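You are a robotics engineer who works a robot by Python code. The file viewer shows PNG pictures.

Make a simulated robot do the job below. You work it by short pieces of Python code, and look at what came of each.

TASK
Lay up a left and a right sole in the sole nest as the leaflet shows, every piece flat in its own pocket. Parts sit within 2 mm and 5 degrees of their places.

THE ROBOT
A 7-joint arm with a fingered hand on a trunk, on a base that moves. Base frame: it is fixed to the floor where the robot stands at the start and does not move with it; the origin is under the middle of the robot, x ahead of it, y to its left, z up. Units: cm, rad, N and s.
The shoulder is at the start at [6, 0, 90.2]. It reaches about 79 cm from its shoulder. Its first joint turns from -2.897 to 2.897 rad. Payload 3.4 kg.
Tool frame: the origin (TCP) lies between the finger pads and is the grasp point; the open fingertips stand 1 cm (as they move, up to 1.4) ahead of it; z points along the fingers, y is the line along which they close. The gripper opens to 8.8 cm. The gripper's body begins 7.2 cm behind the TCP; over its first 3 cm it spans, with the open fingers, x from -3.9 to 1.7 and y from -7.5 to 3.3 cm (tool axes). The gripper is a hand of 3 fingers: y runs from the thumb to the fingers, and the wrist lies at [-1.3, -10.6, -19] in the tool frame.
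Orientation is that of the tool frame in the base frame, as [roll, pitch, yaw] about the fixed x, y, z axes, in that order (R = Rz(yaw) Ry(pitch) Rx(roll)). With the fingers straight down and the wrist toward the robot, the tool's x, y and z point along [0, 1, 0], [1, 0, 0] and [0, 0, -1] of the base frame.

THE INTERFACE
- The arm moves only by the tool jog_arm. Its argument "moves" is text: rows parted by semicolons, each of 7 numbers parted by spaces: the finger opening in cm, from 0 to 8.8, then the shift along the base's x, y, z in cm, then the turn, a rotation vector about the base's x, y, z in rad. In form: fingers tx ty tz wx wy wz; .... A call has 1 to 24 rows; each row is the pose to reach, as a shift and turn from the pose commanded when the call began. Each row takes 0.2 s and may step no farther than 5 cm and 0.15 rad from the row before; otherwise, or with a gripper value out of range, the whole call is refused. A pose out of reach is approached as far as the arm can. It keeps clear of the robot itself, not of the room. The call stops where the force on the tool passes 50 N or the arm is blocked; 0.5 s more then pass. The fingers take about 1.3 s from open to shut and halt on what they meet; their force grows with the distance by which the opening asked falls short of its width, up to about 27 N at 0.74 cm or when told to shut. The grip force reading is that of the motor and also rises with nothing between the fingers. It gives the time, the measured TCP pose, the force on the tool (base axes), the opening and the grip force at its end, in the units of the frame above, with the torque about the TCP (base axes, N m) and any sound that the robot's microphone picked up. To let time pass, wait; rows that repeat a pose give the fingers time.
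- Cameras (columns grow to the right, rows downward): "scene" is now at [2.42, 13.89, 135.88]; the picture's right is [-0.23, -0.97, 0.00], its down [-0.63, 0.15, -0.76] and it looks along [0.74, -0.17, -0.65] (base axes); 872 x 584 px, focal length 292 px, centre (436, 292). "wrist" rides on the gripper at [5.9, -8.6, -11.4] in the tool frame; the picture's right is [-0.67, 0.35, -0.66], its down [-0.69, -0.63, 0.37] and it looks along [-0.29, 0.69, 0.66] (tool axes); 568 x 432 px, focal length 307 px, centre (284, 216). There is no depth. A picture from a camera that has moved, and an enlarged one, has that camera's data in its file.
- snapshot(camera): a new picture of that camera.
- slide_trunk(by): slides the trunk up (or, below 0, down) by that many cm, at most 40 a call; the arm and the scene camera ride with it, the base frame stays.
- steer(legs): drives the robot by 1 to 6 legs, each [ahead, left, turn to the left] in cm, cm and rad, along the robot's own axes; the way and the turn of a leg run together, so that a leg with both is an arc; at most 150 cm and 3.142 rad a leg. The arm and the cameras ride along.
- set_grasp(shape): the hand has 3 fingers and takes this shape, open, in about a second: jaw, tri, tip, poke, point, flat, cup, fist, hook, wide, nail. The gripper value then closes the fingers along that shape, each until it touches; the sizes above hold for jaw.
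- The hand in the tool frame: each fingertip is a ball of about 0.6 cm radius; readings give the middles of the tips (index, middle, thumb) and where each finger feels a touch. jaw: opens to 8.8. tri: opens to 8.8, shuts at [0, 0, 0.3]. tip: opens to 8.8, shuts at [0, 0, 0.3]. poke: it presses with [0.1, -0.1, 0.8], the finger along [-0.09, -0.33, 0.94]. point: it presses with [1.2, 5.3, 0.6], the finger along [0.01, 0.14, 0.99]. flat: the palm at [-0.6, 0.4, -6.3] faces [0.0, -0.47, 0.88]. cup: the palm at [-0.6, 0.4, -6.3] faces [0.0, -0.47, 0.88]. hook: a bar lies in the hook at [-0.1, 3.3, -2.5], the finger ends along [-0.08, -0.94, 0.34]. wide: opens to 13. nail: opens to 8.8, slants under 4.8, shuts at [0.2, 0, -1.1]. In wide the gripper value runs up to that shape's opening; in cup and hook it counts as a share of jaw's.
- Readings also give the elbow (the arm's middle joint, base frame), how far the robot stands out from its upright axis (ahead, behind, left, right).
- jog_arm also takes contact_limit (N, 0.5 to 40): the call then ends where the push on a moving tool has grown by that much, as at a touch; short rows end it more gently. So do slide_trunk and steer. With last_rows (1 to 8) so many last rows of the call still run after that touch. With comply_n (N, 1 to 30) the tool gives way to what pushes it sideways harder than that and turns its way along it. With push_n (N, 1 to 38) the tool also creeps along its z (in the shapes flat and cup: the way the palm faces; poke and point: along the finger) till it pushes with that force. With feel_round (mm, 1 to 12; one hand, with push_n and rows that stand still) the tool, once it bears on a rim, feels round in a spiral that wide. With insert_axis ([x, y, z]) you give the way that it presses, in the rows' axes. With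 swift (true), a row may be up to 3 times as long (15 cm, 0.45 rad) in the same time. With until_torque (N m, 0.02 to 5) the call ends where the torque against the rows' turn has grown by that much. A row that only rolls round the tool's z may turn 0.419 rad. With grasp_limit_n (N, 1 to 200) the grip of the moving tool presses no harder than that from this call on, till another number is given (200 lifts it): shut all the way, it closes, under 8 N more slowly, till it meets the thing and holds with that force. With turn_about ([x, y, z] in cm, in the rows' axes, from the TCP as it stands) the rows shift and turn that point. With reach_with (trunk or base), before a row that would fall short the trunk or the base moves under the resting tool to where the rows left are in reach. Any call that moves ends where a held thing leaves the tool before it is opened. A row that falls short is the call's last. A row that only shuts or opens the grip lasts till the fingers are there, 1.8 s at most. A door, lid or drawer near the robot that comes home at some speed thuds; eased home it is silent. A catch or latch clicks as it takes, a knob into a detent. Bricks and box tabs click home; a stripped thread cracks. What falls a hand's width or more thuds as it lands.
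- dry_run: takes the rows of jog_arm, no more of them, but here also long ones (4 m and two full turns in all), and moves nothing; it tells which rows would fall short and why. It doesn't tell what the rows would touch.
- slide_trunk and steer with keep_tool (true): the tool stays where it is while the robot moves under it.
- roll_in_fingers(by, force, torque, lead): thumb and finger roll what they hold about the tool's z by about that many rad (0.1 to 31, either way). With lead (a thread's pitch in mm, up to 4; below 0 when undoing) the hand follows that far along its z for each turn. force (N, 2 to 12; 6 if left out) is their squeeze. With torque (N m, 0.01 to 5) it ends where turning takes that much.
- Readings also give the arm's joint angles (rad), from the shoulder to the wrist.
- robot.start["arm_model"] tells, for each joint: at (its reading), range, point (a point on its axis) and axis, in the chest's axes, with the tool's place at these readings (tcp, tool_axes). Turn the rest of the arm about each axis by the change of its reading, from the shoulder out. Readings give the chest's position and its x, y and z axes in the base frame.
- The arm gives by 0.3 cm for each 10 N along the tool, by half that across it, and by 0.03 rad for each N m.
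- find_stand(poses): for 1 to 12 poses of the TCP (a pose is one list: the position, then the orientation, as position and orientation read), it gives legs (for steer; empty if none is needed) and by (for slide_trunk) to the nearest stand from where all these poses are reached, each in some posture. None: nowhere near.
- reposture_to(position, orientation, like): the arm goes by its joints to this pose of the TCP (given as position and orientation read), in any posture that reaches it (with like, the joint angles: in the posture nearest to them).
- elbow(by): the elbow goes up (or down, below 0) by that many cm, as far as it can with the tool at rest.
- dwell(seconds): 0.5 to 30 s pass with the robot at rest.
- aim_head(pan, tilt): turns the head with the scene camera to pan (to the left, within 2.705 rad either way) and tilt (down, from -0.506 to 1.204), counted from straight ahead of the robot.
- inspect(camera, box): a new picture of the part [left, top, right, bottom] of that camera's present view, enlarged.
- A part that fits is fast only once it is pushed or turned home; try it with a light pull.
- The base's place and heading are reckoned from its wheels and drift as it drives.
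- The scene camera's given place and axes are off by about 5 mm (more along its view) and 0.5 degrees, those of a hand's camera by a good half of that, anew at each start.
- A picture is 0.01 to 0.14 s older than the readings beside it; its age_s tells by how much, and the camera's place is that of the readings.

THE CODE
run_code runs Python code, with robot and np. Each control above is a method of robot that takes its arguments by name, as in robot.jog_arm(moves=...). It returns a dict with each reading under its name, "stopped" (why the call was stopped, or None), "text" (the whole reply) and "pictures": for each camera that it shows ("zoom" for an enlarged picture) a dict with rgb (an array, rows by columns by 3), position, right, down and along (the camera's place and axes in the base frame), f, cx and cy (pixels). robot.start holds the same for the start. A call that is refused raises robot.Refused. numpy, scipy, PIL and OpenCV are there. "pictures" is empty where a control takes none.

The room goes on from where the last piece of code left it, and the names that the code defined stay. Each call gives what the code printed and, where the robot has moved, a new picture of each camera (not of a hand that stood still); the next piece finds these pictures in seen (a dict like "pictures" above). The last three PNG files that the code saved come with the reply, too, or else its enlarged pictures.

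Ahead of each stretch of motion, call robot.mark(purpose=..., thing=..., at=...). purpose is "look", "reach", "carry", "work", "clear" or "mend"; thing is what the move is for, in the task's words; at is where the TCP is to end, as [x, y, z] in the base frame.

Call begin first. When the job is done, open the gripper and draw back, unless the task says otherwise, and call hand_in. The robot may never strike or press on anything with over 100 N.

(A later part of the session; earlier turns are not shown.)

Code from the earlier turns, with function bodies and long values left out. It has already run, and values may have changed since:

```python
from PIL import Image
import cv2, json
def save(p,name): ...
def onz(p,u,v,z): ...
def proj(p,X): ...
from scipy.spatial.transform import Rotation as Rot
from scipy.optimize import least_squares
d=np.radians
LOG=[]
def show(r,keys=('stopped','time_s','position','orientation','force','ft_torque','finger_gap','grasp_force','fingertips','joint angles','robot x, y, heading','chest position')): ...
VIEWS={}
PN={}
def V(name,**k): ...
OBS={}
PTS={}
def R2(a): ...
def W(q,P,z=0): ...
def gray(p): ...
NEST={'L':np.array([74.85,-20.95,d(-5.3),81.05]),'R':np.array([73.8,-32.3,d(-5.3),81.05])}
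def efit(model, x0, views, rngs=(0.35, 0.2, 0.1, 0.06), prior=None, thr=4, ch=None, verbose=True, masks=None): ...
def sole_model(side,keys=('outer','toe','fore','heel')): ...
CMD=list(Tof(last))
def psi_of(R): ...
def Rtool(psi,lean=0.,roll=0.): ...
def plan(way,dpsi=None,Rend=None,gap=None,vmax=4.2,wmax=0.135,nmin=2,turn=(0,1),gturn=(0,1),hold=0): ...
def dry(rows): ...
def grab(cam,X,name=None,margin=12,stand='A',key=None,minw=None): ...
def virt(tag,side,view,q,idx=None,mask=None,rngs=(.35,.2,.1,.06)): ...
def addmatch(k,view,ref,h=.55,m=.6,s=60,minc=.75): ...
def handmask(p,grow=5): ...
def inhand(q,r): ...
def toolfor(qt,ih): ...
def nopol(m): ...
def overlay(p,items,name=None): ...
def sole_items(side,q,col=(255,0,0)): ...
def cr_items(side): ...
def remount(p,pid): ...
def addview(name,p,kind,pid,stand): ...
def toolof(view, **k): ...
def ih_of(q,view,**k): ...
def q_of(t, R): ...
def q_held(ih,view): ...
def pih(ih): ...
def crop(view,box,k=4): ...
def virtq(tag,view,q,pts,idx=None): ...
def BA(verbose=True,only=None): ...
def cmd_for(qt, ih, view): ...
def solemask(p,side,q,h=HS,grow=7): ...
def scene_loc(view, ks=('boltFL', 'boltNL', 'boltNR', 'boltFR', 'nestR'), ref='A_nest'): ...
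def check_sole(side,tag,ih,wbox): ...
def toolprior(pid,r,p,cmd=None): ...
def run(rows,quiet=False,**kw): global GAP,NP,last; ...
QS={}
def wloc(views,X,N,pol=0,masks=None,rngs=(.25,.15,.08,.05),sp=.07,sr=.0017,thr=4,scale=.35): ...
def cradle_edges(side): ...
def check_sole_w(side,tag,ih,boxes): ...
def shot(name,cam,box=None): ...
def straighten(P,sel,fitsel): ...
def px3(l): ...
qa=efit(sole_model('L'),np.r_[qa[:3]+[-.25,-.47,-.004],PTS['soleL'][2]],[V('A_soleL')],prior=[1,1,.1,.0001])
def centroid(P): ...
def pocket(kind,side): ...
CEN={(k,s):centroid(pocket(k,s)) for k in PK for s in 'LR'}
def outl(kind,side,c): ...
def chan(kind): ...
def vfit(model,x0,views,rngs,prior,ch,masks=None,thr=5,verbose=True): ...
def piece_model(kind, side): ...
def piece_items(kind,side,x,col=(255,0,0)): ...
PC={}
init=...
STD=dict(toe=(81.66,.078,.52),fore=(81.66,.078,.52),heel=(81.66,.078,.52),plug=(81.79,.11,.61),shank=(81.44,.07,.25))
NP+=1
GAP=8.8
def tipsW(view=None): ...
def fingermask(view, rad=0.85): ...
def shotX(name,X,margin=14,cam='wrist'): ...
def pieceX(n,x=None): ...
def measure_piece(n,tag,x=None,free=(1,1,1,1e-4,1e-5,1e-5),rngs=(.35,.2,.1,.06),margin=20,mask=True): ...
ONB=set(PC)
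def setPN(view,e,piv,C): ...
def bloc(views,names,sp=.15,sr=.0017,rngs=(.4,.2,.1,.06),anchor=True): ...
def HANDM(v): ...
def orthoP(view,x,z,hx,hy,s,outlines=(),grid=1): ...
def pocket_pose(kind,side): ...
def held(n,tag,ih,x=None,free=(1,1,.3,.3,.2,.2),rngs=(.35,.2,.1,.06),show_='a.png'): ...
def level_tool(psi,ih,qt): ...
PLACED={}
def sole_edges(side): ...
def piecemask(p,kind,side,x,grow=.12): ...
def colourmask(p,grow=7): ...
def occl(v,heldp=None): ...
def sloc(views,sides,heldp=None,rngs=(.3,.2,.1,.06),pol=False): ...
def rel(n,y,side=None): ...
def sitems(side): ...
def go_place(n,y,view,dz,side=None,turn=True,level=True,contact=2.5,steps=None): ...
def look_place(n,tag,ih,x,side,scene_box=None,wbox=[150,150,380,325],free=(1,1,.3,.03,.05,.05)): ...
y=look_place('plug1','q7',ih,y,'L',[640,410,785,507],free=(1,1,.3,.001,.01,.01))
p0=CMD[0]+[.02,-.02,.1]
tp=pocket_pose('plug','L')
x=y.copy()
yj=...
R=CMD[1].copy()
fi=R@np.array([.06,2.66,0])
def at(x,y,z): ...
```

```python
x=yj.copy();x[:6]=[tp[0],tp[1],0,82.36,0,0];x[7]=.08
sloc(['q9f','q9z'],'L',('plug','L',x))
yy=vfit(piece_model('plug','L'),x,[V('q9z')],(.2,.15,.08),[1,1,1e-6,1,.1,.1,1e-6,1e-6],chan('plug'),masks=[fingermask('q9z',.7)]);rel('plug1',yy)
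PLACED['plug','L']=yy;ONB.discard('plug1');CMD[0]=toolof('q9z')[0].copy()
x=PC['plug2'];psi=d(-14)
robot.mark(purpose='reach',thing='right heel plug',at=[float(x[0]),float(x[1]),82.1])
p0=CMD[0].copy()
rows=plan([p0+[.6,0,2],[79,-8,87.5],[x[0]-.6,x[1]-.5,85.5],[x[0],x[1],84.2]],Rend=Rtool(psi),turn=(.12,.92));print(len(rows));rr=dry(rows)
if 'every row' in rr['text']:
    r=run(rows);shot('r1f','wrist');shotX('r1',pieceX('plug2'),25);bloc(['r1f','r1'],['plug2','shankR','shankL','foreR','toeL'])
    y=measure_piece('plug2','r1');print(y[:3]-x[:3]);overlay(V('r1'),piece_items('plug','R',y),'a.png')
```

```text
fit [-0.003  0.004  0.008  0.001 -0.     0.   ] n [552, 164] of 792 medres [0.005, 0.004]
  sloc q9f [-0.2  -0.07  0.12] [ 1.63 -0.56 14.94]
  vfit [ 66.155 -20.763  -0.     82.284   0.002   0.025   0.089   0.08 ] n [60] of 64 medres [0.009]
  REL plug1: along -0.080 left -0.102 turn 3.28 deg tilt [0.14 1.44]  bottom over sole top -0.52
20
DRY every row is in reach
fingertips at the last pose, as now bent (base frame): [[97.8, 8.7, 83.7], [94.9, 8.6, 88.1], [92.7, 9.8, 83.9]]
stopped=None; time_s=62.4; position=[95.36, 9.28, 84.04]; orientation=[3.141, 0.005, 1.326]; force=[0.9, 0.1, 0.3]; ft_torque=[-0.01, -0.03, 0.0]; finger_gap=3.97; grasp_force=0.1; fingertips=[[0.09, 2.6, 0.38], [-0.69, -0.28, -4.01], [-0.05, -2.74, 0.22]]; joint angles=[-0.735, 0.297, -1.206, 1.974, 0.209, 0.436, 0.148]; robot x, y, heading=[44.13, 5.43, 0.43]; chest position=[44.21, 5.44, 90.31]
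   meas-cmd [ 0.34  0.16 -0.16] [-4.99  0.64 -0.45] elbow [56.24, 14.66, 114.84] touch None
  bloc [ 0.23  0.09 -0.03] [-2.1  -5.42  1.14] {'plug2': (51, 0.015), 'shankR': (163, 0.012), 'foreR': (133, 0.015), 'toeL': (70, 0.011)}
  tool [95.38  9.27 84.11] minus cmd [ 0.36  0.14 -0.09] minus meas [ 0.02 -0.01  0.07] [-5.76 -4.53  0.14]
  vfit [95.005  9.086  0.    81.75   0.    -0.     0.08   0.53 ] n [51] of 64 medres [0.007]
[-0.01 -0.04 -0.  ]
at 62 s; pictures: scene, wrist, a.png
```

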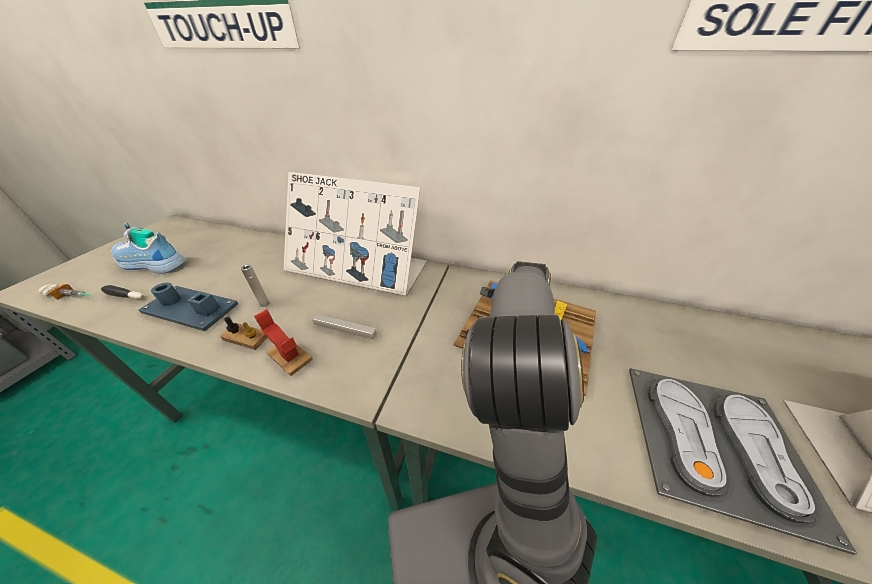

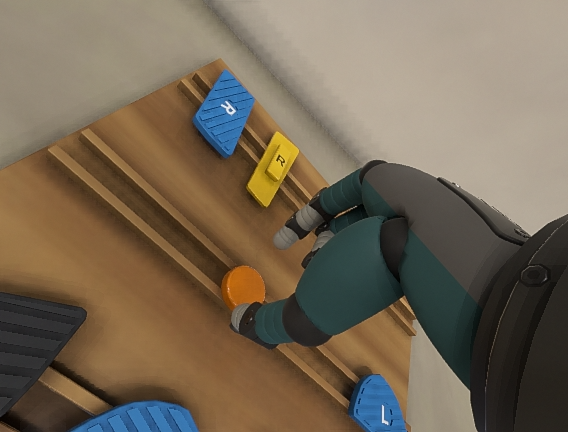

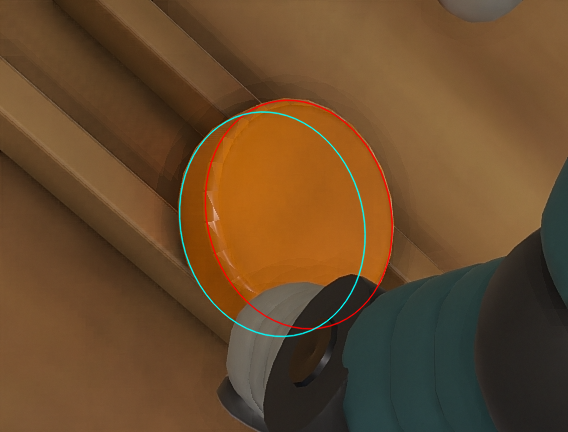

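```python
def refresh_soles(tag,sides='LR'):
    shot(tag,'scene',[590,362,872,551]);pid=VIEWS[tag]['pid'];PN[pid]=PN['s15'].copy();uv=[];X=[]
    ref=gray(VIEWS['B_nest']['p']);I=gray(VIEWS[tag]['p'])
    for k in ('boltFL','boltNL','boltNR','boltFR'):
        u,v=np.round(OBS[k]['B_nest']).astype(int);T=ref[v-14:v+15,u-16:u+17];S=I[max(v-19,0):v+20,u-22:u+23];M=cv2.matchTemplate(S,T,cv2.TM_CCOEFF_NORMED);i,j=np.unravel_index(M.argmax(),M.shape)
        if M.max()>.9 and 0<i<M.shape[0]-1 and 0<j<M.shape[1]-1:
            di=.5*(M[i-1,j]-M[i+1,j])/(M[i-1,j]-2*M[i,j]+M[i+1,j]);dj=.5*(M[i,j-1]-M[i,j+1])/(M[i,j-1]-2*M[i,j]+M[i,j+1])
            uv.append((u+j+dj-6,max(v-19,0)+14+i+di));X.append(onz(V('B_nest'),u,v,PTS[k][2]))
    def f(e): return np.r_[((proj(V(tag,pn={pid:e}),np.array(X))-uv)/.2).ravel(),e/[.06,.06,.06,.001,.001,.001]]
    s=least_squares(f,np.zeros(6),x_scale='jac');PN[pid]=s.x;print('  bolts',len(X),'res',(np.abs(s.fun[:-6]).max()*.2).round(2))
    for sd in sides:
        q=efit(sole_model(sd),QS[sd],[V(tag)],rngs=(.2,.1,.06),prior=[1,1,.1,1e-6],masks=[occl(tag)],verbose=False);dq=q-QS[sd];print('  sole',sd,'moved',dq[:2],np.degrees(dq[2]).round(2),'from nest',q[:2]-NEST[sd][:2],np.degrees(q[2]-NEST[sd][2]).round(2))
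        for (k,s_),x in PLACED.items():
            if s_==sd: x[:2]=q[:2]+R2(dq[2])@(x[:2]-QS[sd][:2]);x[2]+=dq[2]
        QS[sd]=q
refresh_soles('r1s')
R=CMD[1].copy();tgt=np.r_[y[:2],82.1]-R@[.03,-.04,0]
rows=plan([tgt],Rend=R,vmax=1.2,nmin=3);rows+=[(0.,tgt,R)]*2
r=run(rows,grasp_limit_n=5)
y=measure_piece('plug2','r2',y);ih0=ih_of(y[:6],'r2');pih(ih0);overlay(V('r2'),piece_items('plug','R',y),'a.png');
```

```text
bolts 2 res 0.1
  sole L moved [ 0.11 -0.08] -0.91 from nest [-0.01  0.02] -0.58
  sole R moved [-0.   -0.01] -0.08 from nest [-0.03  0.11] -0.25
stopped=None; time_s=65.3; position=[94.85, 9.02, 81.99]; orientation=[3.141, 0.005, 1.325]; force=[0.0, 0.0, 0.4]; ft_torque=[0.02, 0.04, 0.01]; finger_gap=1.79; grasp_force=4.5; fingertips=[[-0.02, 1.36, 0.42], [-0.73, -0.34, -4.75], [0.03, -1.95, 0.29]]; joint angles=[-0.681, 0.311, -1.147, 2.019, 0.244, 0.372, 0.12]; robot x, y, heading=[44.13, 5.43, 0.43]; chest position=[44.22, 5.44, 90.31]
   meas-cmd [-0.19 -0.03 -0.11] [-4.99  0.64 -1.45] elbow [56.74, 14.78, 114.58] touch [[0.1, 1.17, 0.4], None, [0.17, -1.5, 0.29]]
  vfit [94.792  9.198  0.    81.75   0.    -0.     0.08   0.53 ] n [36] of 64 medres [0.007]
  in hand [ 0.09 -0.25  0.32] [-179.71    0.04   75.88]
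at 65 s; pictures: scene, wrist, a.png
```

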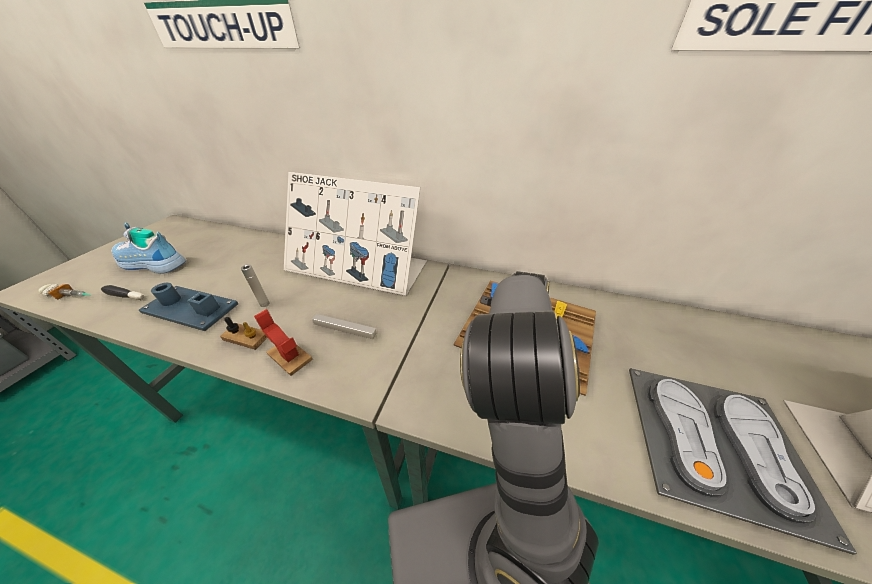

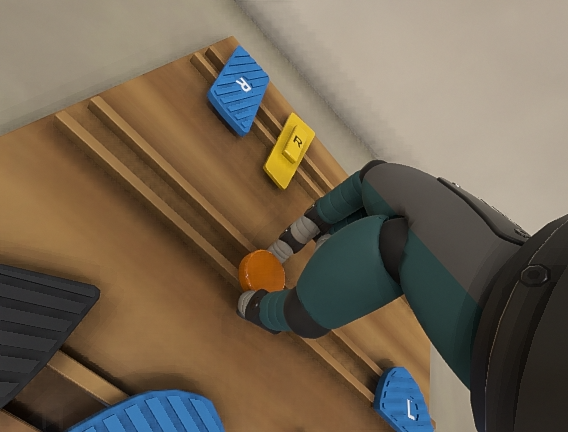

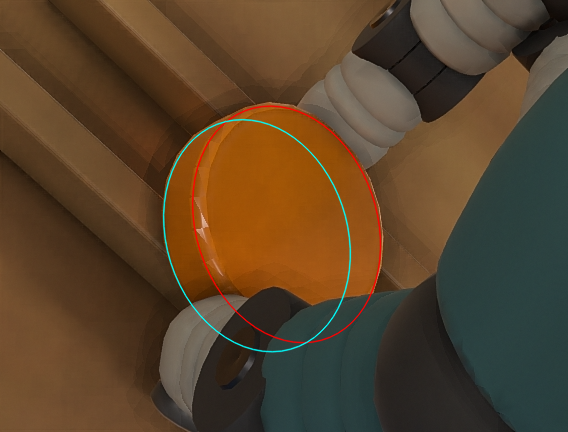

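```python
tp=pocket_pose('plug','R');psi=tp[2]-np.pi/2
tn,Rn=level_tool(psi,ih0,tp+[0,0,0,1.15]);print(tp,tn)
robot.mark(purpose='carry',thing='right heel plug',at=[float(tn[0]),float(tn[1]),83.6])
p0=CMD[0].copy()
rows=plan([p0+[-.3,-.2,2],[80,-12,87.5],tn+[.6,.8,1.4],tn],Rend=Rn,turn=(.12,.9));print(len(rows));rr=dry(rows)
if 'every row' in rr['text']:
    r=run(rows)
    x=y.copy();x[6:]=[.089,.535]
    y=look_place('plug2','r3',ih0,x,'R',[710,430,855,527],free=(1,1,.3,.3,.2,.2))
```

```text
[ 65.23 -31.75  -0.14  82.72] [ 65.1  -31.98  84.19]
25
DRY every row is in reach
fingertips at the last pose, as now bent (base frame): [[64.8, -33.4, 83.7], [64.4, -31.7, 88.8], [65.3, -30.1, 83.8]]
stopped=None; time_s=71.0; position=[65.1, -32.12, 84.26]; orientation=[-3.141, -0.003, -0.132]; force=[-0.4, -0.5, 0.1]; ft_torque=[0.03, -0.01, -0.05]; finger_gap=1.71; grasp_force=5.4; fingertips=[[-0.02, 1.36, 0.42], [-0.7, -0.2, -4.85], [-0.08, -1.88, 0.31]]; joint angles=[-0.382, -0.173, -1.827, 2.058, -0.916, 0.691, 1.269]; robot x, y, heading=[44.13, 5.43, 0.43]; chest position=[44.13, 5.47, 90.25]
   meas-cmd [ 0.   -0.14  0.07] [ 0.18 -3.05  7.67] elbow [48.35, 1.78, 115.9] touch [[0.07, 1.15, 0.33], None, [0.08, -1.61, 0.3]]
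  fit [-0.001  0.001  0.002  0.    -0.    -0.   ] n [487, 196] of 792 medres [0.004, 0.004]
  sloc r3f [-0.17 -0.12  0.08] [ 0.73 -1.77 -1.38]
  vfit [ 65.111 -31.994  -1.458  83.91    0.003   0.048   0.089   0.535] n [37] of 64 medres [0.004]
  REL plug2: along -0.080 left -0.262 turn -75.55 deg tilt [0.15 2.75]  bottom over sole top 0.65
  in hand [ 0.16 -0.17  0.4 ] [177.01  -0.47  75.9 ]
  fit [-0.001 -0.006  0.006 -0.    -0.    -0.   ] n [24] of 1520 medres [0.021]
  sloc r3s [ 0.01 -0.    0.01] [-0.31 -0.21  0.12]
at 71 s; pictures: scene, wrist, a.png, b.png
```

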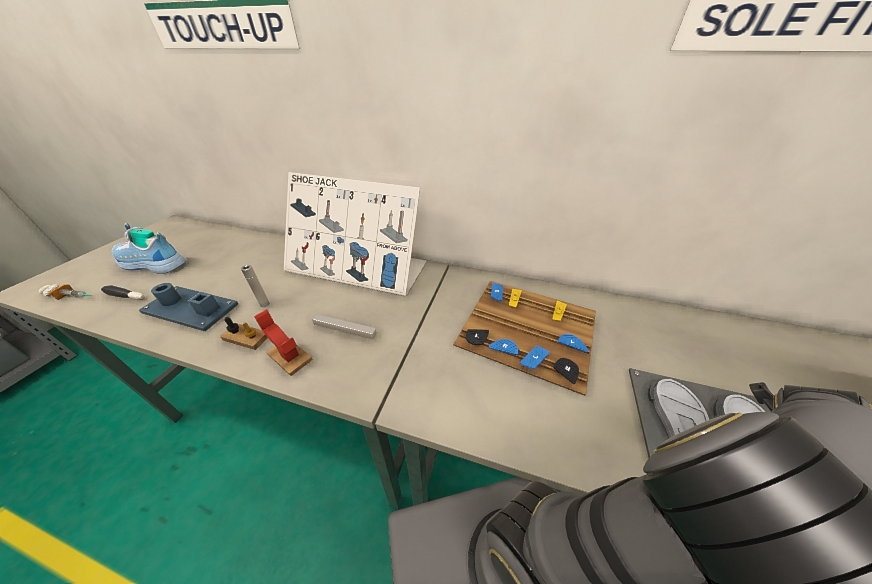

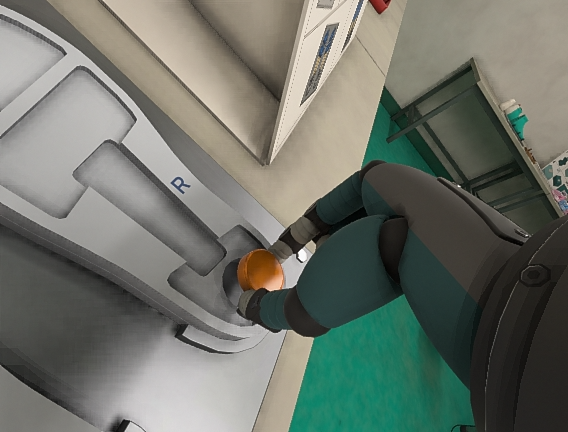

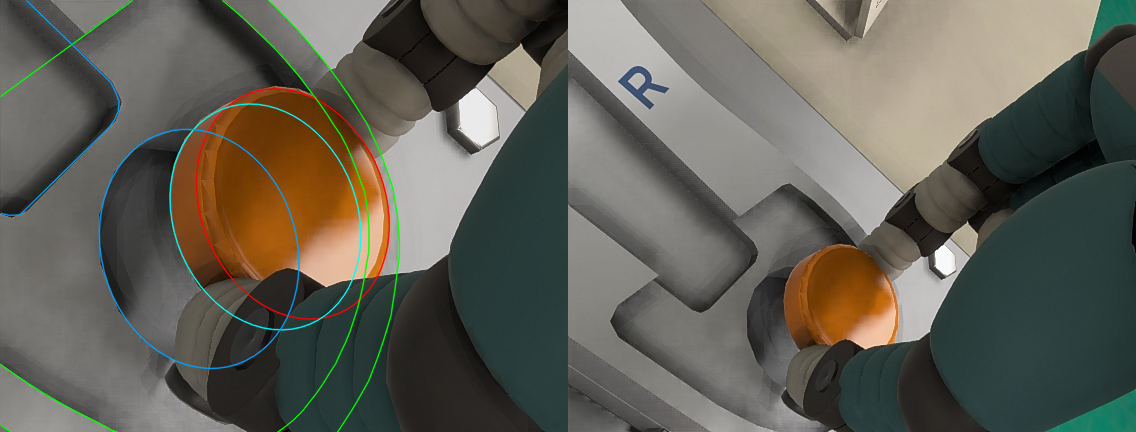

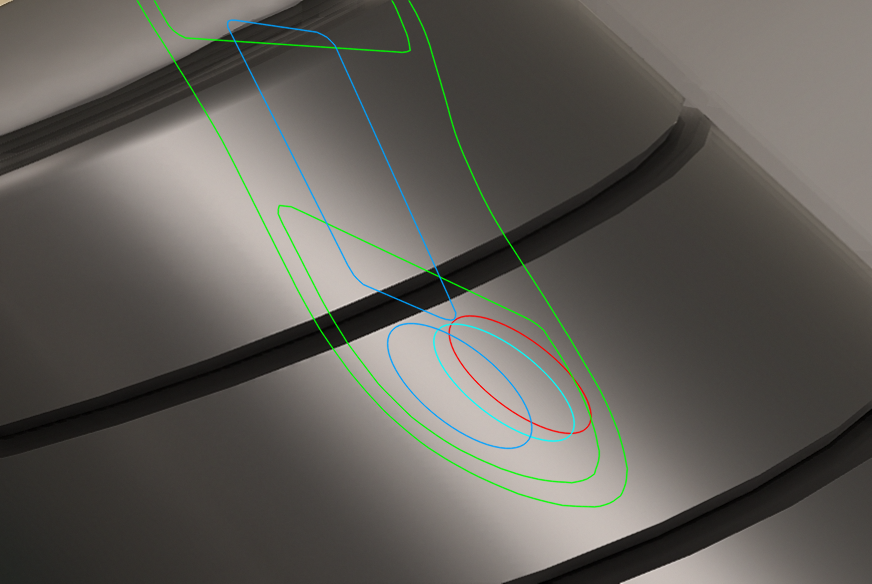

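```python
def along_ray(y,view,delta):
    y=y.copy();c=V(view)['position'];X=np.array([y[0],y[1],y[3]]);X=X+(c-X)/np.linalg.norm(c-X)*delta;y[0],y[1],y[3]=X;return y
y2=along_ray(y,'r3',.13);rel('plug2',y2);ih=ih_of(y2[:6],'r3');pih(ih)
CMD[0]=toolof('r3')[0].copy();print(CMD[0])
y3=y2.copy();y3[:2]-=R2(tp[2])@[.04,0]
r=go_place('plug2',y3,'r3',CMD[0][2]-83.68,turn=False,level=True,contact=3,steps=((.6,.25),(1,.7),(1,1),(1,1)))
y=look_place('plug2','r4',ih,y2,'R',None,free=(1,1,.3,.001,.02,.02))
```

```text
REL plug2: along -0.034 left -0.191 turn -75.55 deg tilt [0.15 2.75]  bottom over sole top 0.75
  in hand [ 0.21 -0.24  0.3 ] [177.01  -0.47  75.9 ]
[ 64.93 -32.14  84.31]
  shift [ 0.09  0.18 -0.01] turn [-0.15 -2.75 -0.  ]
stopped=None; time_s=72.1; position=[65.1, -32.0, 83.56]; orientation=[-3.137, -0.048, -0.132]; force=[-1.5, -0.8, 1.1]; ft_torque=[-0.01, 0.03, -0.01]; finger_gap=1.76; grasp_force=5.2; fingertips=[[-0.02, 1.36, 0.42], [-0.7, -0.2, -4.85], [-0.08, -1.88, 0.31]]; joint angles=[-0.353, -0.164, -1.82, 2.086, -0.904, 0.628, 1.283]; robot x, y, heading=[44.13, 5.43, 0.43]; chest position=[44.11, 5.48, 90.26]
   meas-cmd [ 0.09 -0.04 -0.11] [ 0.41 -0.17  7.79] elbow [48.56, 1.94, 115.62] touch [[0.09, 1.2, 0.47], None, [0.11, -1.55, 0.28]]
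  fit [ 0.001  0.003  0.007  0.     0.    -0.   ] n [490, 207] of 792 medres [0.004, 0.004]
  sloc r4f [-0.07 -0.03  0.03] [ 1.44  1.24 -0.35]
  vfit [ 65.257 -31.801  -1.458  83.356  -0.007  -0.019   0.089   0.535] n [37] of 64 medres [0.004]
  REL plug2: along 0.038 left -0.051 turn -75.54 deg tilt [-0.39 -1.07]  bottom over sole top 0.10
  in hand [ 0.2  -0.24  0.3 ] [178.33   0.18  75.87]
at 72 s; pictures: scene, wrist, a.png
```

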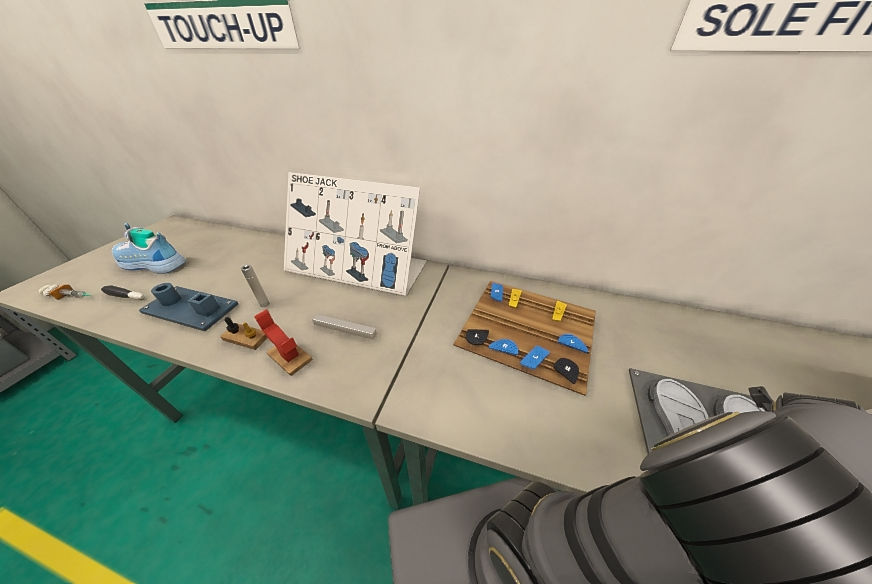

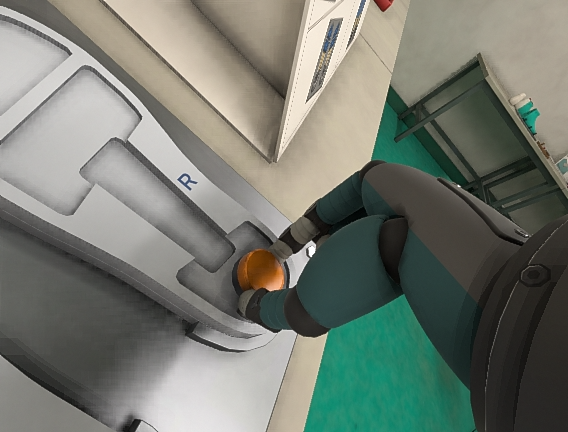

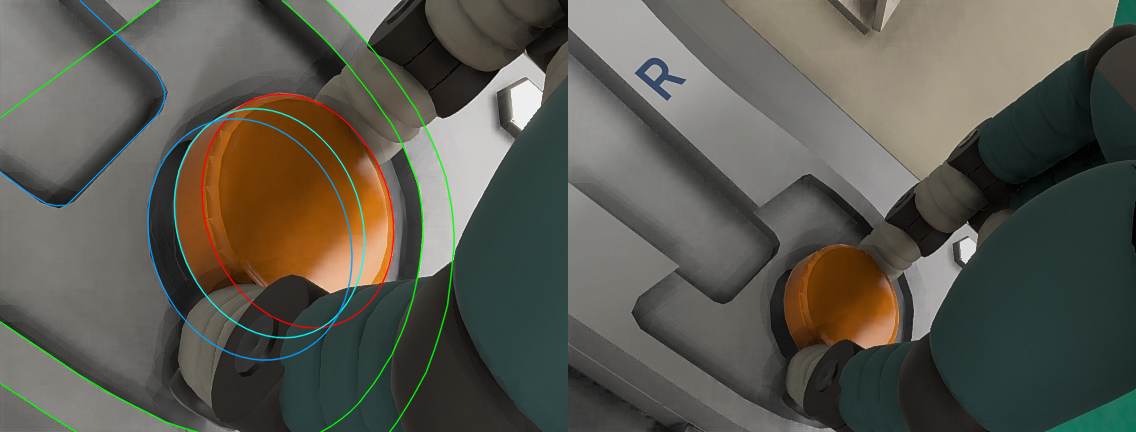

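```python
robot.mark(purpose='clear',thing='right heel plug',at=[float(CMD[0][0]),float(CMD[0][1]),85.7])
p0=CMD[0]+np.r_[R2(tp[2])@[-.02,.06],.02];R=CMD[1].copy()
r=run([(0.,p0,R),(0.,p0,R),(3.5,p0,R),(3.5,p0,R),(3.9,p0+[0,0,.8],R),(4.3,p0+[0,0,2],R)])
shot('r5f','wrist');shot('r5z','wrist',[130,200,330,352]);save(VIEWS['r5z']['p'],'a.png')
```

```text
stopped=None; time_s=74.6; position=[65.13, -31.87, 85.65]; orientation=[-3.137, -0.049, -0.132]; force=[-0.3, -0.6, 0.5]; ft_torque=[-0.01, -0.01, 0.0]; finger_gap=4.51; grasp_force=0.0; fingertips=[[-0.03, 2.78, 0.39], [-0.68, -0.23, -4.03], [0.01, -2.96, 0.24]]; joint angles=[-0.173, -0.072, -1.674, 2.054, -0.705, 0.625, 1.117]; robot x, y, heading=[44.13, 5.43, 0.43]; chest position=[44.13, 5.48, 90.25]
   meas-cmd [ 0.13  0.03 -0.04] [ 0.27 -1.16  7.79] elbow [49.82, 3.83, 116.37] touch None
at 75 s; pictures: scene, wrist, a.png
```

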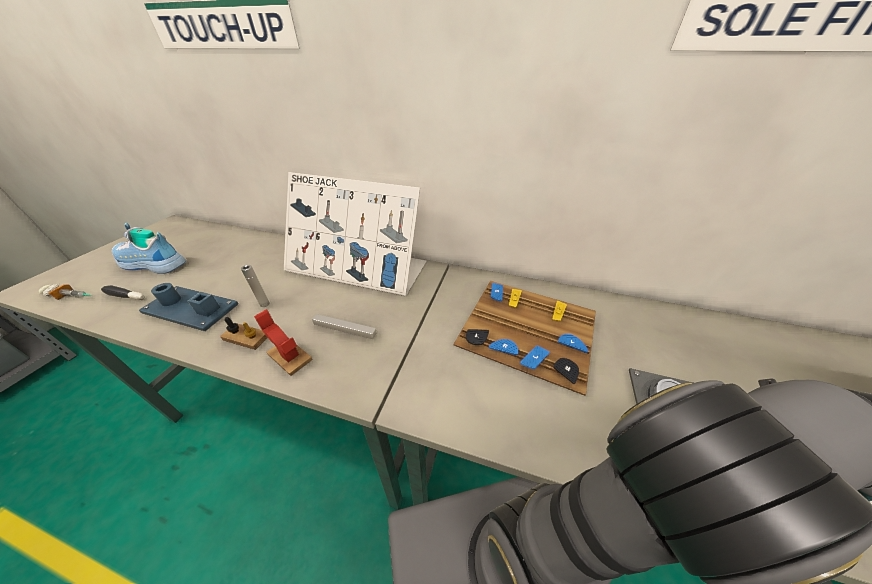

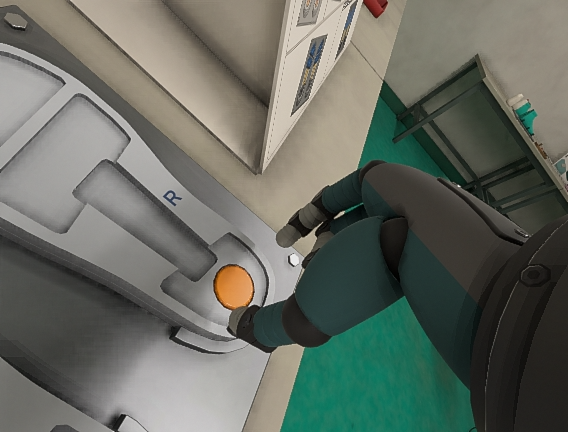

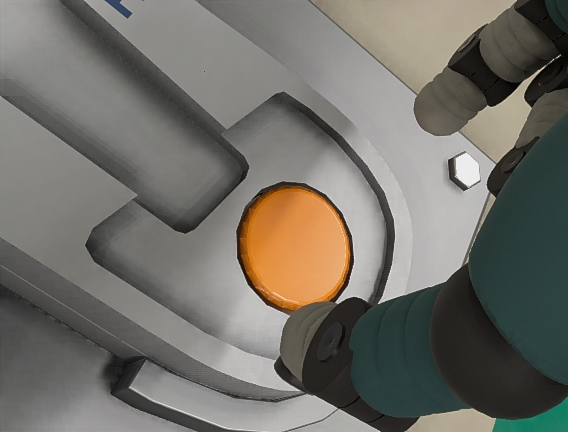

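```python
x=y.copy();x[:6]=[tp[0],tp[1],0,82.36,0,0];x[7]=.08;PLACED['plug','R']=x;ONB.discard('plug2')
sloc(['r5f','r5z'],'R');CMD[0]=toolof('r5z')[0].copy()
shotX('r5k',W(QS['R'],pocket('shank','R')),15)
ims=[]
for v,s,q in (('r5k','R',QS['R']),('r3f','R',QS['R']),('B_sR','R',QS['R']),('A_soleL','L',qa)):
    c=W(q,CEN['shank',s][None])[0];ims.append(orthoP(v,np.r_[c[:2],q[2]],q[3]-.3,4.6,1.7,95,[outl('shank',s,0)[0]],None))
Image.fromarray(np.hstack(ims)).save('a.png')
for v in ('q1_shankR',):
    xx=vfit(piece_model('shank','R'),PC['shankR'],[V(v)],(.3,.15,.08),[1,1,1,1e-6,1e-6,1e-6,1e-6,1e-6],chan('shank'))
    a=orthoP(v,xx,81.44,4.6,1.7,95,[outl('shank','R',.07)[0]],None)
xl=vfit(piece_model('shank','L'),PC['shankL'],[V('q1_shankL')],(.3,.15,.08),[1,1,1,1e-6,1e-6,1e-6,1e-6,1e-6],chan('shank'))
b=orthoP('q1_shankL',xl,81.44,4.6,1.7,95,[outl('shank','L',.07)[0]],None)
Image.fromarray(np.hstack([a,b])).save('b.png')
```

```text
fit [-0.001 -0.001  0.01   0.002 -0.    -0.   ] n [512, 220] of 728 medres [0.004, 0.003]
  sloc r5f [-0.09 -0.01  0.07] [ 3.44 -0.51 -4.04]
  vfit [105.321   9.379  -0.165  81.44    0.     -0.      0.07    0.25 ] n [165] of 165 medres [0.009]
  vfit [102.315  -2.237  -0.278  81.44    0.      0.      0.07    0.25 ] n [165] of 165 medres [0.011]
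at 75 s; pictures: a.png, b.png
```

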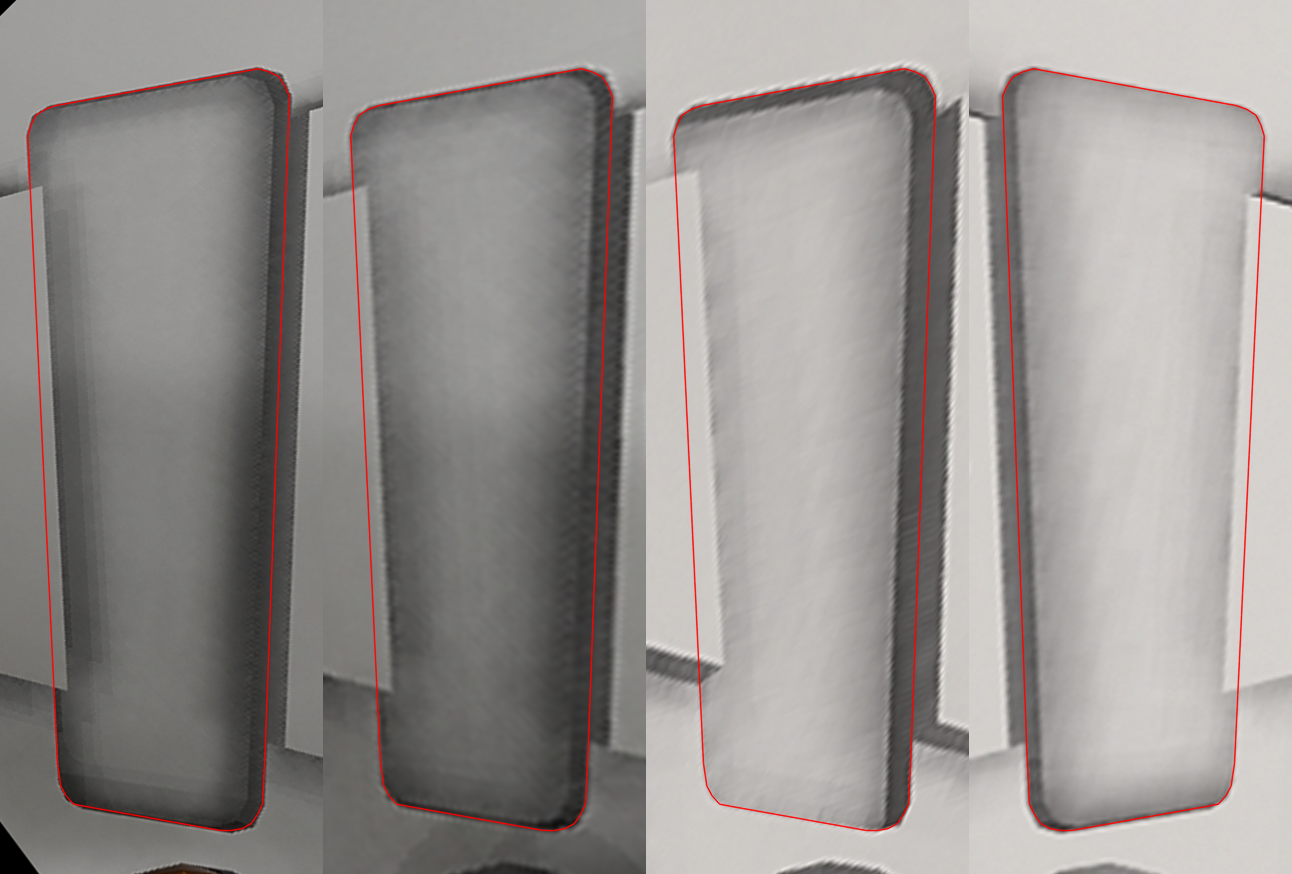

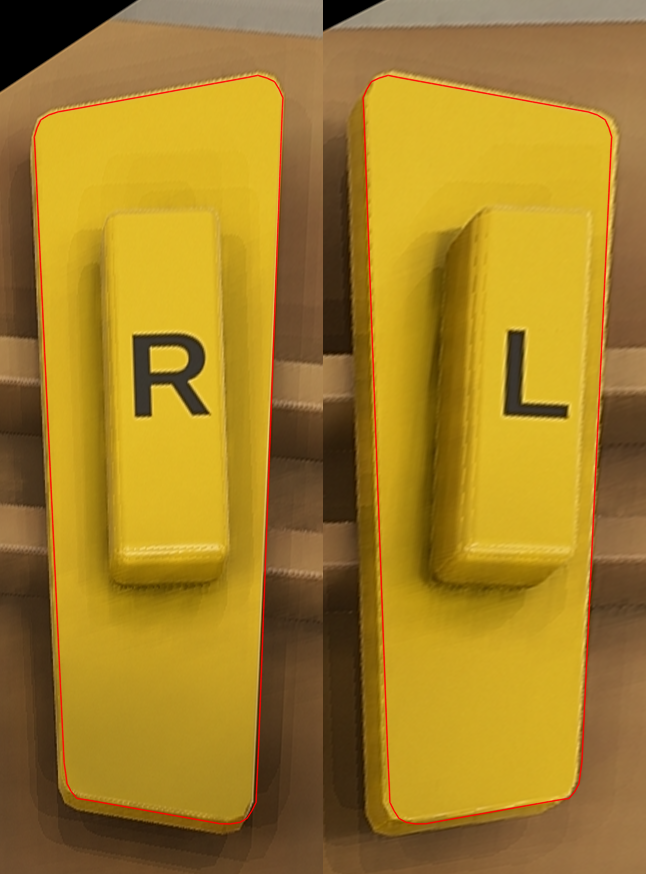

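```python
BOSS=np.array([.2,0.])
def approach(n,g,psi,z,gap,way,lean=0.,thing=None,dpsi=None,turn=(.12,.92)):
    x=PC[n];c=W(x[:6],np.array([g]))[0]
    robot.mark(purpose='reach',thing=thing,at=[float(c[0]),float(c[1]),82.2])
    p0=CMD[0].copy();e=np.array([c[0],c[1],z]);back=(np.array(way[-1][:2])-e[:2]);back=back/np.linalg.norm(back)*.8
    rows=plan([p0+[.4,.3,1.2]]+way+[e+[back[0],back[1],1.3],e],Rend=Rtool(psi,lean),dpsi=dpsi,gap=gap,turn=turn,gturn=(.1,.7),vmax=4.5);print('rows',len(rows));rr=dry(rows)
    if 'every row' in rr['text']: return run(rows)
def look_pick(n,tag,others):
    x=PC[n];shot(tag+'f','wrist');shotX(tag,pieceX(n),20);bloc([tag+'f',tag],[n]+others)
    y=measure_piece(n,tag);print('  piece minus known',y[:2]-x[:2],np.degrees(y[2]-x[2]).round(2));overlay(V(tag),piece_items(*init[n][:2],y),'a.png');return y
r=approach('shankL',BOSS,PC['shankL'][2]-d(1.8),84.2,4.5,[[84,-17,88]],thing='left shank')
if r: y=look_pick('shankL','s1',['shankR','foreR','toeL'])
```

```text
rows 20
DRY every row is in reach
fingertips at the last pose, as now bent (base frame): [[105.2, -3.1, 83.7], [102.0, -2.8, 88.0], [99.7, -1.3, 83.8]]
stopped=None; time_s=79.1; position=[102.52, -2.26, 83.91]; orientation=[-3.14, 0.0, 1.257]; force=[-0.3, 0.2, -0.3]; ft_torque=[0.02, 0.0, 0.0]; finger_gap=4.5; grasp_force=0.1; fingertips=[[0.01, 2.94, 0.29], [-0.68, -0.23, -4.03], [0.0, -3.05, 0.22]]; joint angles=[0.216, 0.457, -0.513, 1.585, 0.284, 0.518, -0.068]; robot x, y, heading=[44.13, 5.43, 0.43]; chest position=[44.15, 5.44, 90.26]
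   meas-cmd [ 0.15  0.08 -0.29] [0.5  1.51 7.62] elbow [63.85, 8.88, 112.49] touch None
  bloc [0.12 0.06 0.1 ] [ 3.64 12.3  -0.17] {'shankL': (145, 0.02), 'shankR': (113, 0.014)}
  tool [102.59  -2.24  84.22] minus cmd [0.22 0.1  0.02] minus meas [0.07 0.02 0.31] [ 4.56 12.99  6.02]
  vfit [102.198  -2.309  -0.296  81.44    0.      0.      0.07    0.25 ] n [144] of 165 medres [0.008]
  piece minus known [ 0.02 -0.03] -0.33
at 79 s; pictures: scene, wrist, a.png
```

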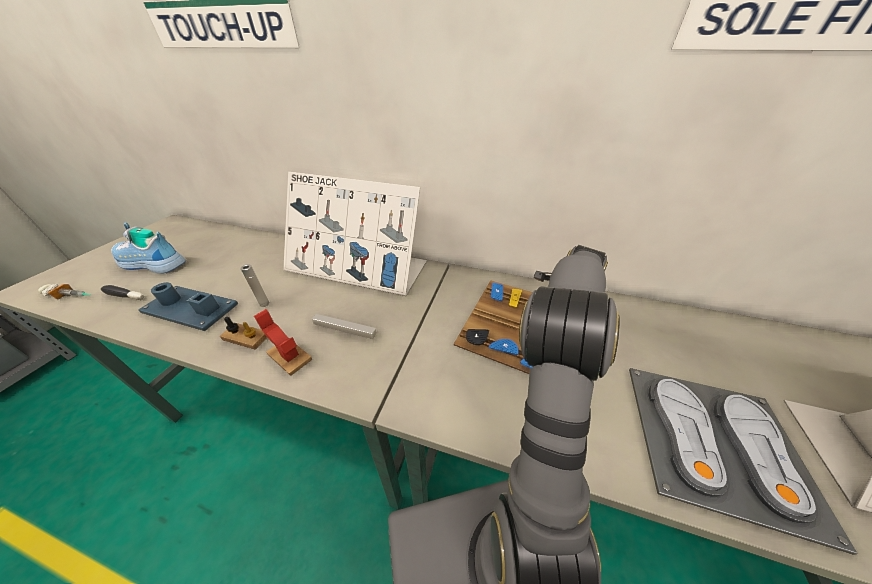

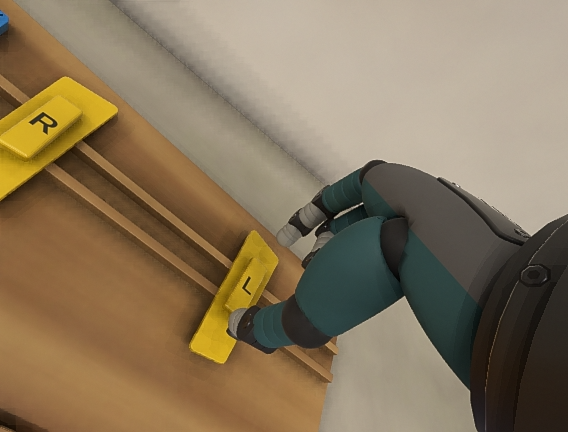

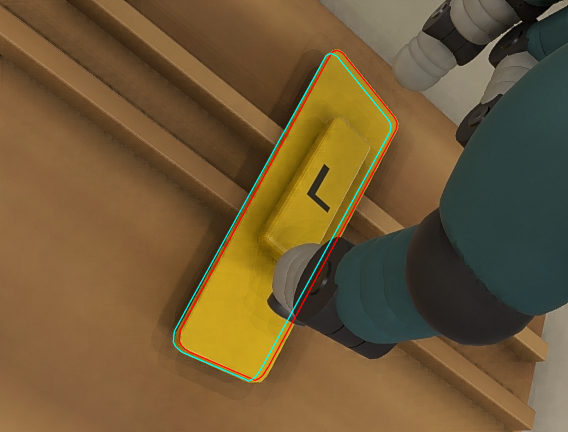

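```python
PN[VIEWS['s1']['pid']]=np.zeros(6);print(toolof('s1')[0])
for pr in ([1,1,1,1,1e-6,1e-6,1e-6,1e-6],[1,1,1,1,1e-6,1e-6,.1,.1],[1,1,1,1,.1,.1,1e-6,1e-6]):
    yy=vfit(piece_model('shank','L'),y,[V('s1')],(.3,.15,.08),pr,chan('shank'),masks=[fingermask('s1')])
yy=vfit(piece_model('shank','L'),y,[V('s1')],(.3,.15,.08),[1,1,1,1,1e-6,1e-6,1e-6,1e-6],chan('shank'),masks=[fingermask('s1')])
shot('s1a','wrist',[215,222,310,294]);shot('s1b','wrist',[170,295,265,367]);shot('s1c','wrist',[0,60,170,189])
xr=vfit(piece_model('shank','R'),PC['shankR'],[V('s1c')],(.3,.15,.08),[1,1,1,1,1e-6,1e-6,1e-6,1e-6],chan('shank'))
Image.fromarray(np.hstack([overlay(V(v),piece_items('shank','L',yy)) for v in ('s1a','s1b')])).save('a.png')
Image.fromarray(np.hstack([orthoP('s1',yy,yy[3],4.6,1.7,95,[outl('shank','L',.07)[0]],.5),orthoP('s1',yy,yy[3]+.5,4.6,1.7,95,[],.5),orthoP('s1c',xr,xr[3]+.5,4.6,1.7,95,[],.5)])).save('b.png')
```

```text
[102.47  -2.3   84.12]
  vfit [102.077  -2.31   -0.295  81.469   0.      0.      0.07    0.25 ] n [144] of 165 medres [0.011]
  vfit [102.154  -2.434  -0.291  81.292   0.      0.      0.04    0.286] n [143] of 165 medres [0.006]
  vfit [102.01   -2.188  -0.305  81.714   0.007   0.035   0.07    0.25 ] n [143] of 165 medres [0.004]
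  vfit [102.077  -2.31   -0.295  81.469   0.      0.      0.07    0.25 ] n [144] of 165 medres [0.011]
  vfit [105.245   9.301  -0.168  81.371   0.     -0.      0.07    0.25 ] n [107] of 165 medres [0.009]
at 79 s; pictures: a.png, b.png
```

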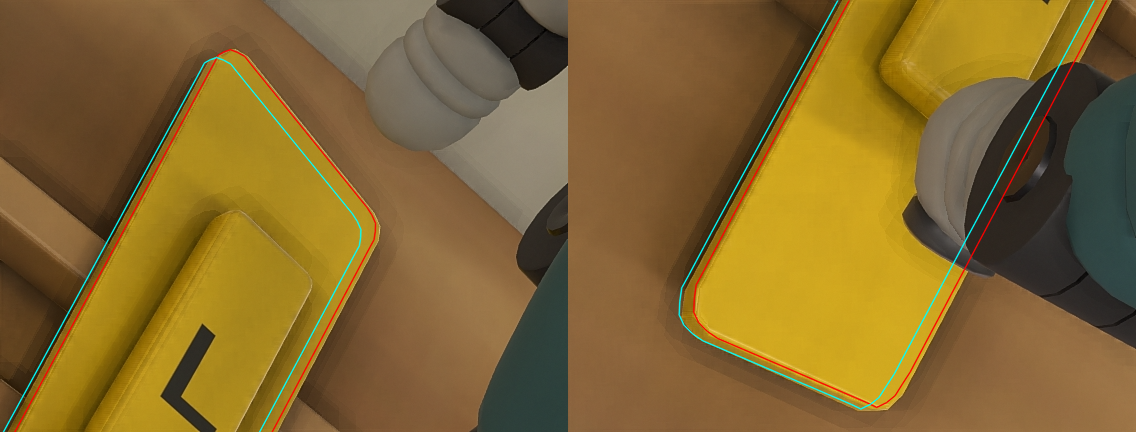

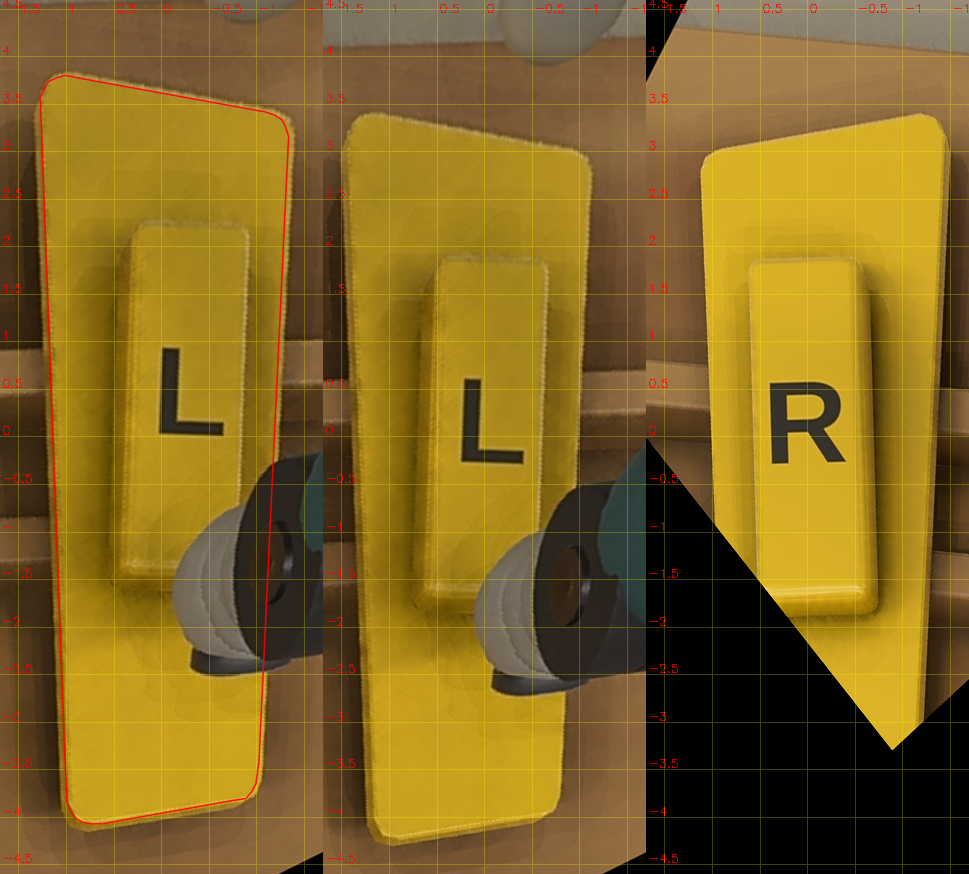

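```python
BOSS=np.array([.13,0.]);STD['shank']=(81.46,.06,.27)
x=yy.copy();x[3],x[6],x[7]=STD['shank'];y=vfit(piece_model('shank','L'),x,[V('s1')],(.15,.08),[1,1,1,1e-6,1e-6,1e-6,1e-6,1e-6],chan('shank'),masks=[fingermask('s1')])
t,Rt=toolof('s1');CMD[0]=t.copy();dpsi=(y[2]-d(1.8))-psi_of(Rt);R=Rot.from_rotvec([0,0,dpsi]).as_matrix()@CMD[1]
c=W(y[:6],BOSS[None])[0];tg=np.r_[c[:2],0]-R@[0,-.08,0];print(tg,np.degrees(dpsi))
rows=[(4.5,np.r_[CMD[0][:2]+(tg[:2]-CMD[0][:2])*f,z],R) for f,z in ((.7,83.7),(1,83.1),(1,82.7),(1,82.5),(1,82.35),(1,82.2),(1,82.1))]
r=run(rows,contact_limit=2.5);print(CMD[0])
shot('s2z','wrist',[190,190,350,312]);save(VIEWS['s2z']['p'],'a.png')
```

```text
vfit [102.08   -2.323  -0.292  81.46    0.      0.      0.06    0.27 ] n [144] of 165 medres [0.006]
[102.28  -2.39   0.  ] -0.4814647103401674
STOPPED stopped in row 6: the force on the tool changed by as much as was asked; the commanded pose now lies on the row's line, as far along as the tool got
stopped=stopped in row 6: the force on the tool changed by as much as was asked; the commanded pose now lies on the row's line, as far along as the tool got; time_s=80.8; position=[102.34, -2.28, 82.62]; orientation=[-3.141, -0.003, 1.246]; force=[-0.9, -0.8, 1.9]; ft_torque=[0.0, -0.01, -0.02]; finger_gap=4.56; grasp_force=0.2; fingertips=[[-0.04, 2.88, 0.47], [-0.68, -0.23, -4.03], [-0.05, -2.9, 0.21]]; joint angles=[0.218, 0.466, -0.508, 1.62, 0.291, 0.475, -0.066]; robot x, y, heading=[44.13, 5.43, 0.43]; chest position=[44.13, 5.44, 90.26]
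touch [[0.32, 3.17, 1.14], None, [0.32, -3.35, 1.03]]
[102.28  -2.39  82.62]
at 81 s; pictures: scene, wrist, a.png
```

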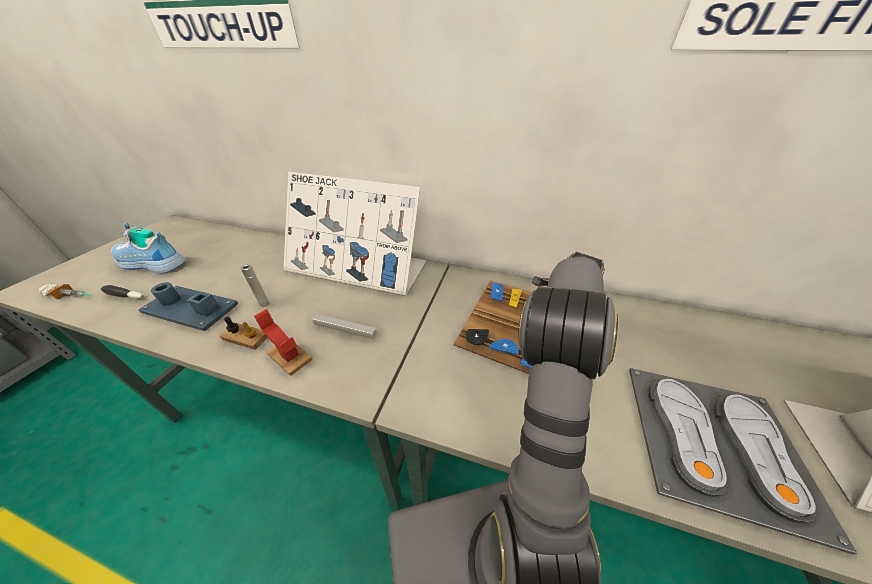

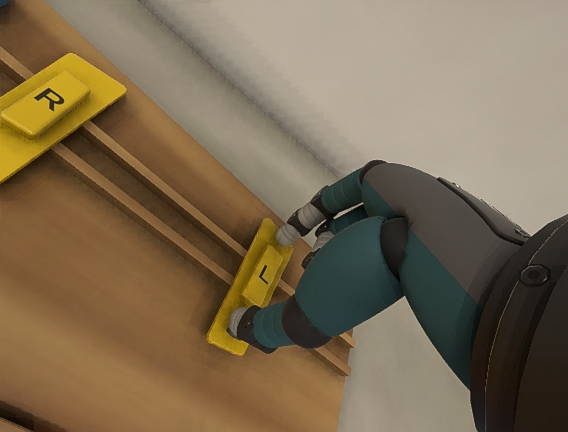

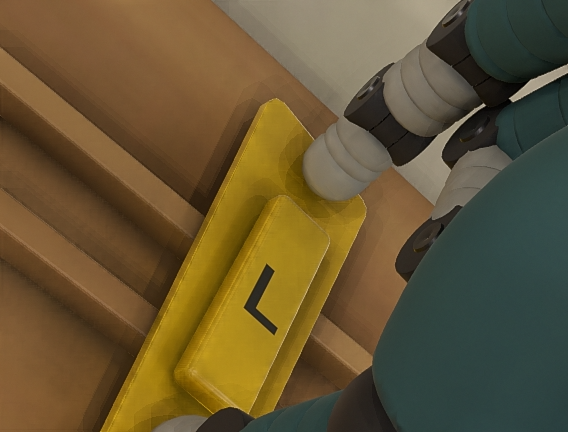

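```python
robot.mark(purpose='mend',thing='left shank',at=[float(CMD[0][0]),float(CMD[0][1]),82.])
p0=CMD[0].copy();R=CMD[1].copy()
r=run([(4.5,p0+[0,0,.5],R),(4.5,p0+[0,0,1.1],R)],quiet=True)
r=robot.set_grasp(shape='nail');last=r;LOG.append(r);NP+=1;GAP=8.8;show(r)
r=run([(4.4,CMD[0].copy(),R)]*2)
shot('s3z','wrist',[190,190,390,342]);save(VIEWS['s3z']['p'],'a.png')
```

```text
stopped=None; time_s=82.7; position=[102.39, -2.31, 83.48]; orientation=[-3.141, -0.003, 1.246]; force=[0.5, -0.3, 0.2]; ft_torque=[0.03, -0.01, -0.01]; finger_gap=7.63; grasp_force=0.1; fingertips=[[0.0, 4.82, 0.23], [-0.68, -0.23, -4.03], [-0.05, -4.71, 0.22]]; joint angles=[0.213, 0.452, -0.517, 1.606, 0.279, 0.501, -0.059]; robot x, y, heading=[44.13, 5.43, 0.43]; chest position=[44.14, 5.44, 90.26]
stopped=None; time_s=84.3; position=[102.39, -2.31, 83.48]; orientation=[-3.141, -0.001, 1.248]; force=[-0.6, -0.7, 0.0]; ft_torque=[-0.02, -0.05, -0.01]; finger_gap=4.33; grasp_force=0.1; fingertips=[[-0.07, 2.8, -0.99], [-0.68, -0.23, -4.03], [-0.02, -2.87, -1.09]]; joint angles=[0.213, 0.452, -0.517, 1.606, 0.279, 0.501, -0.059]; robot x, y, heading=[44.13, 5.43, 0.43]; chest position=[44.14, 5.44, 90.26]
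   meas-cmd [ 0.11  0.08 -0.24] [1.14 0.24 7.02] elbow [63.67, 9.54, 112.2] touch None
at 84 s; pictures: scene, wrist, a.png
```

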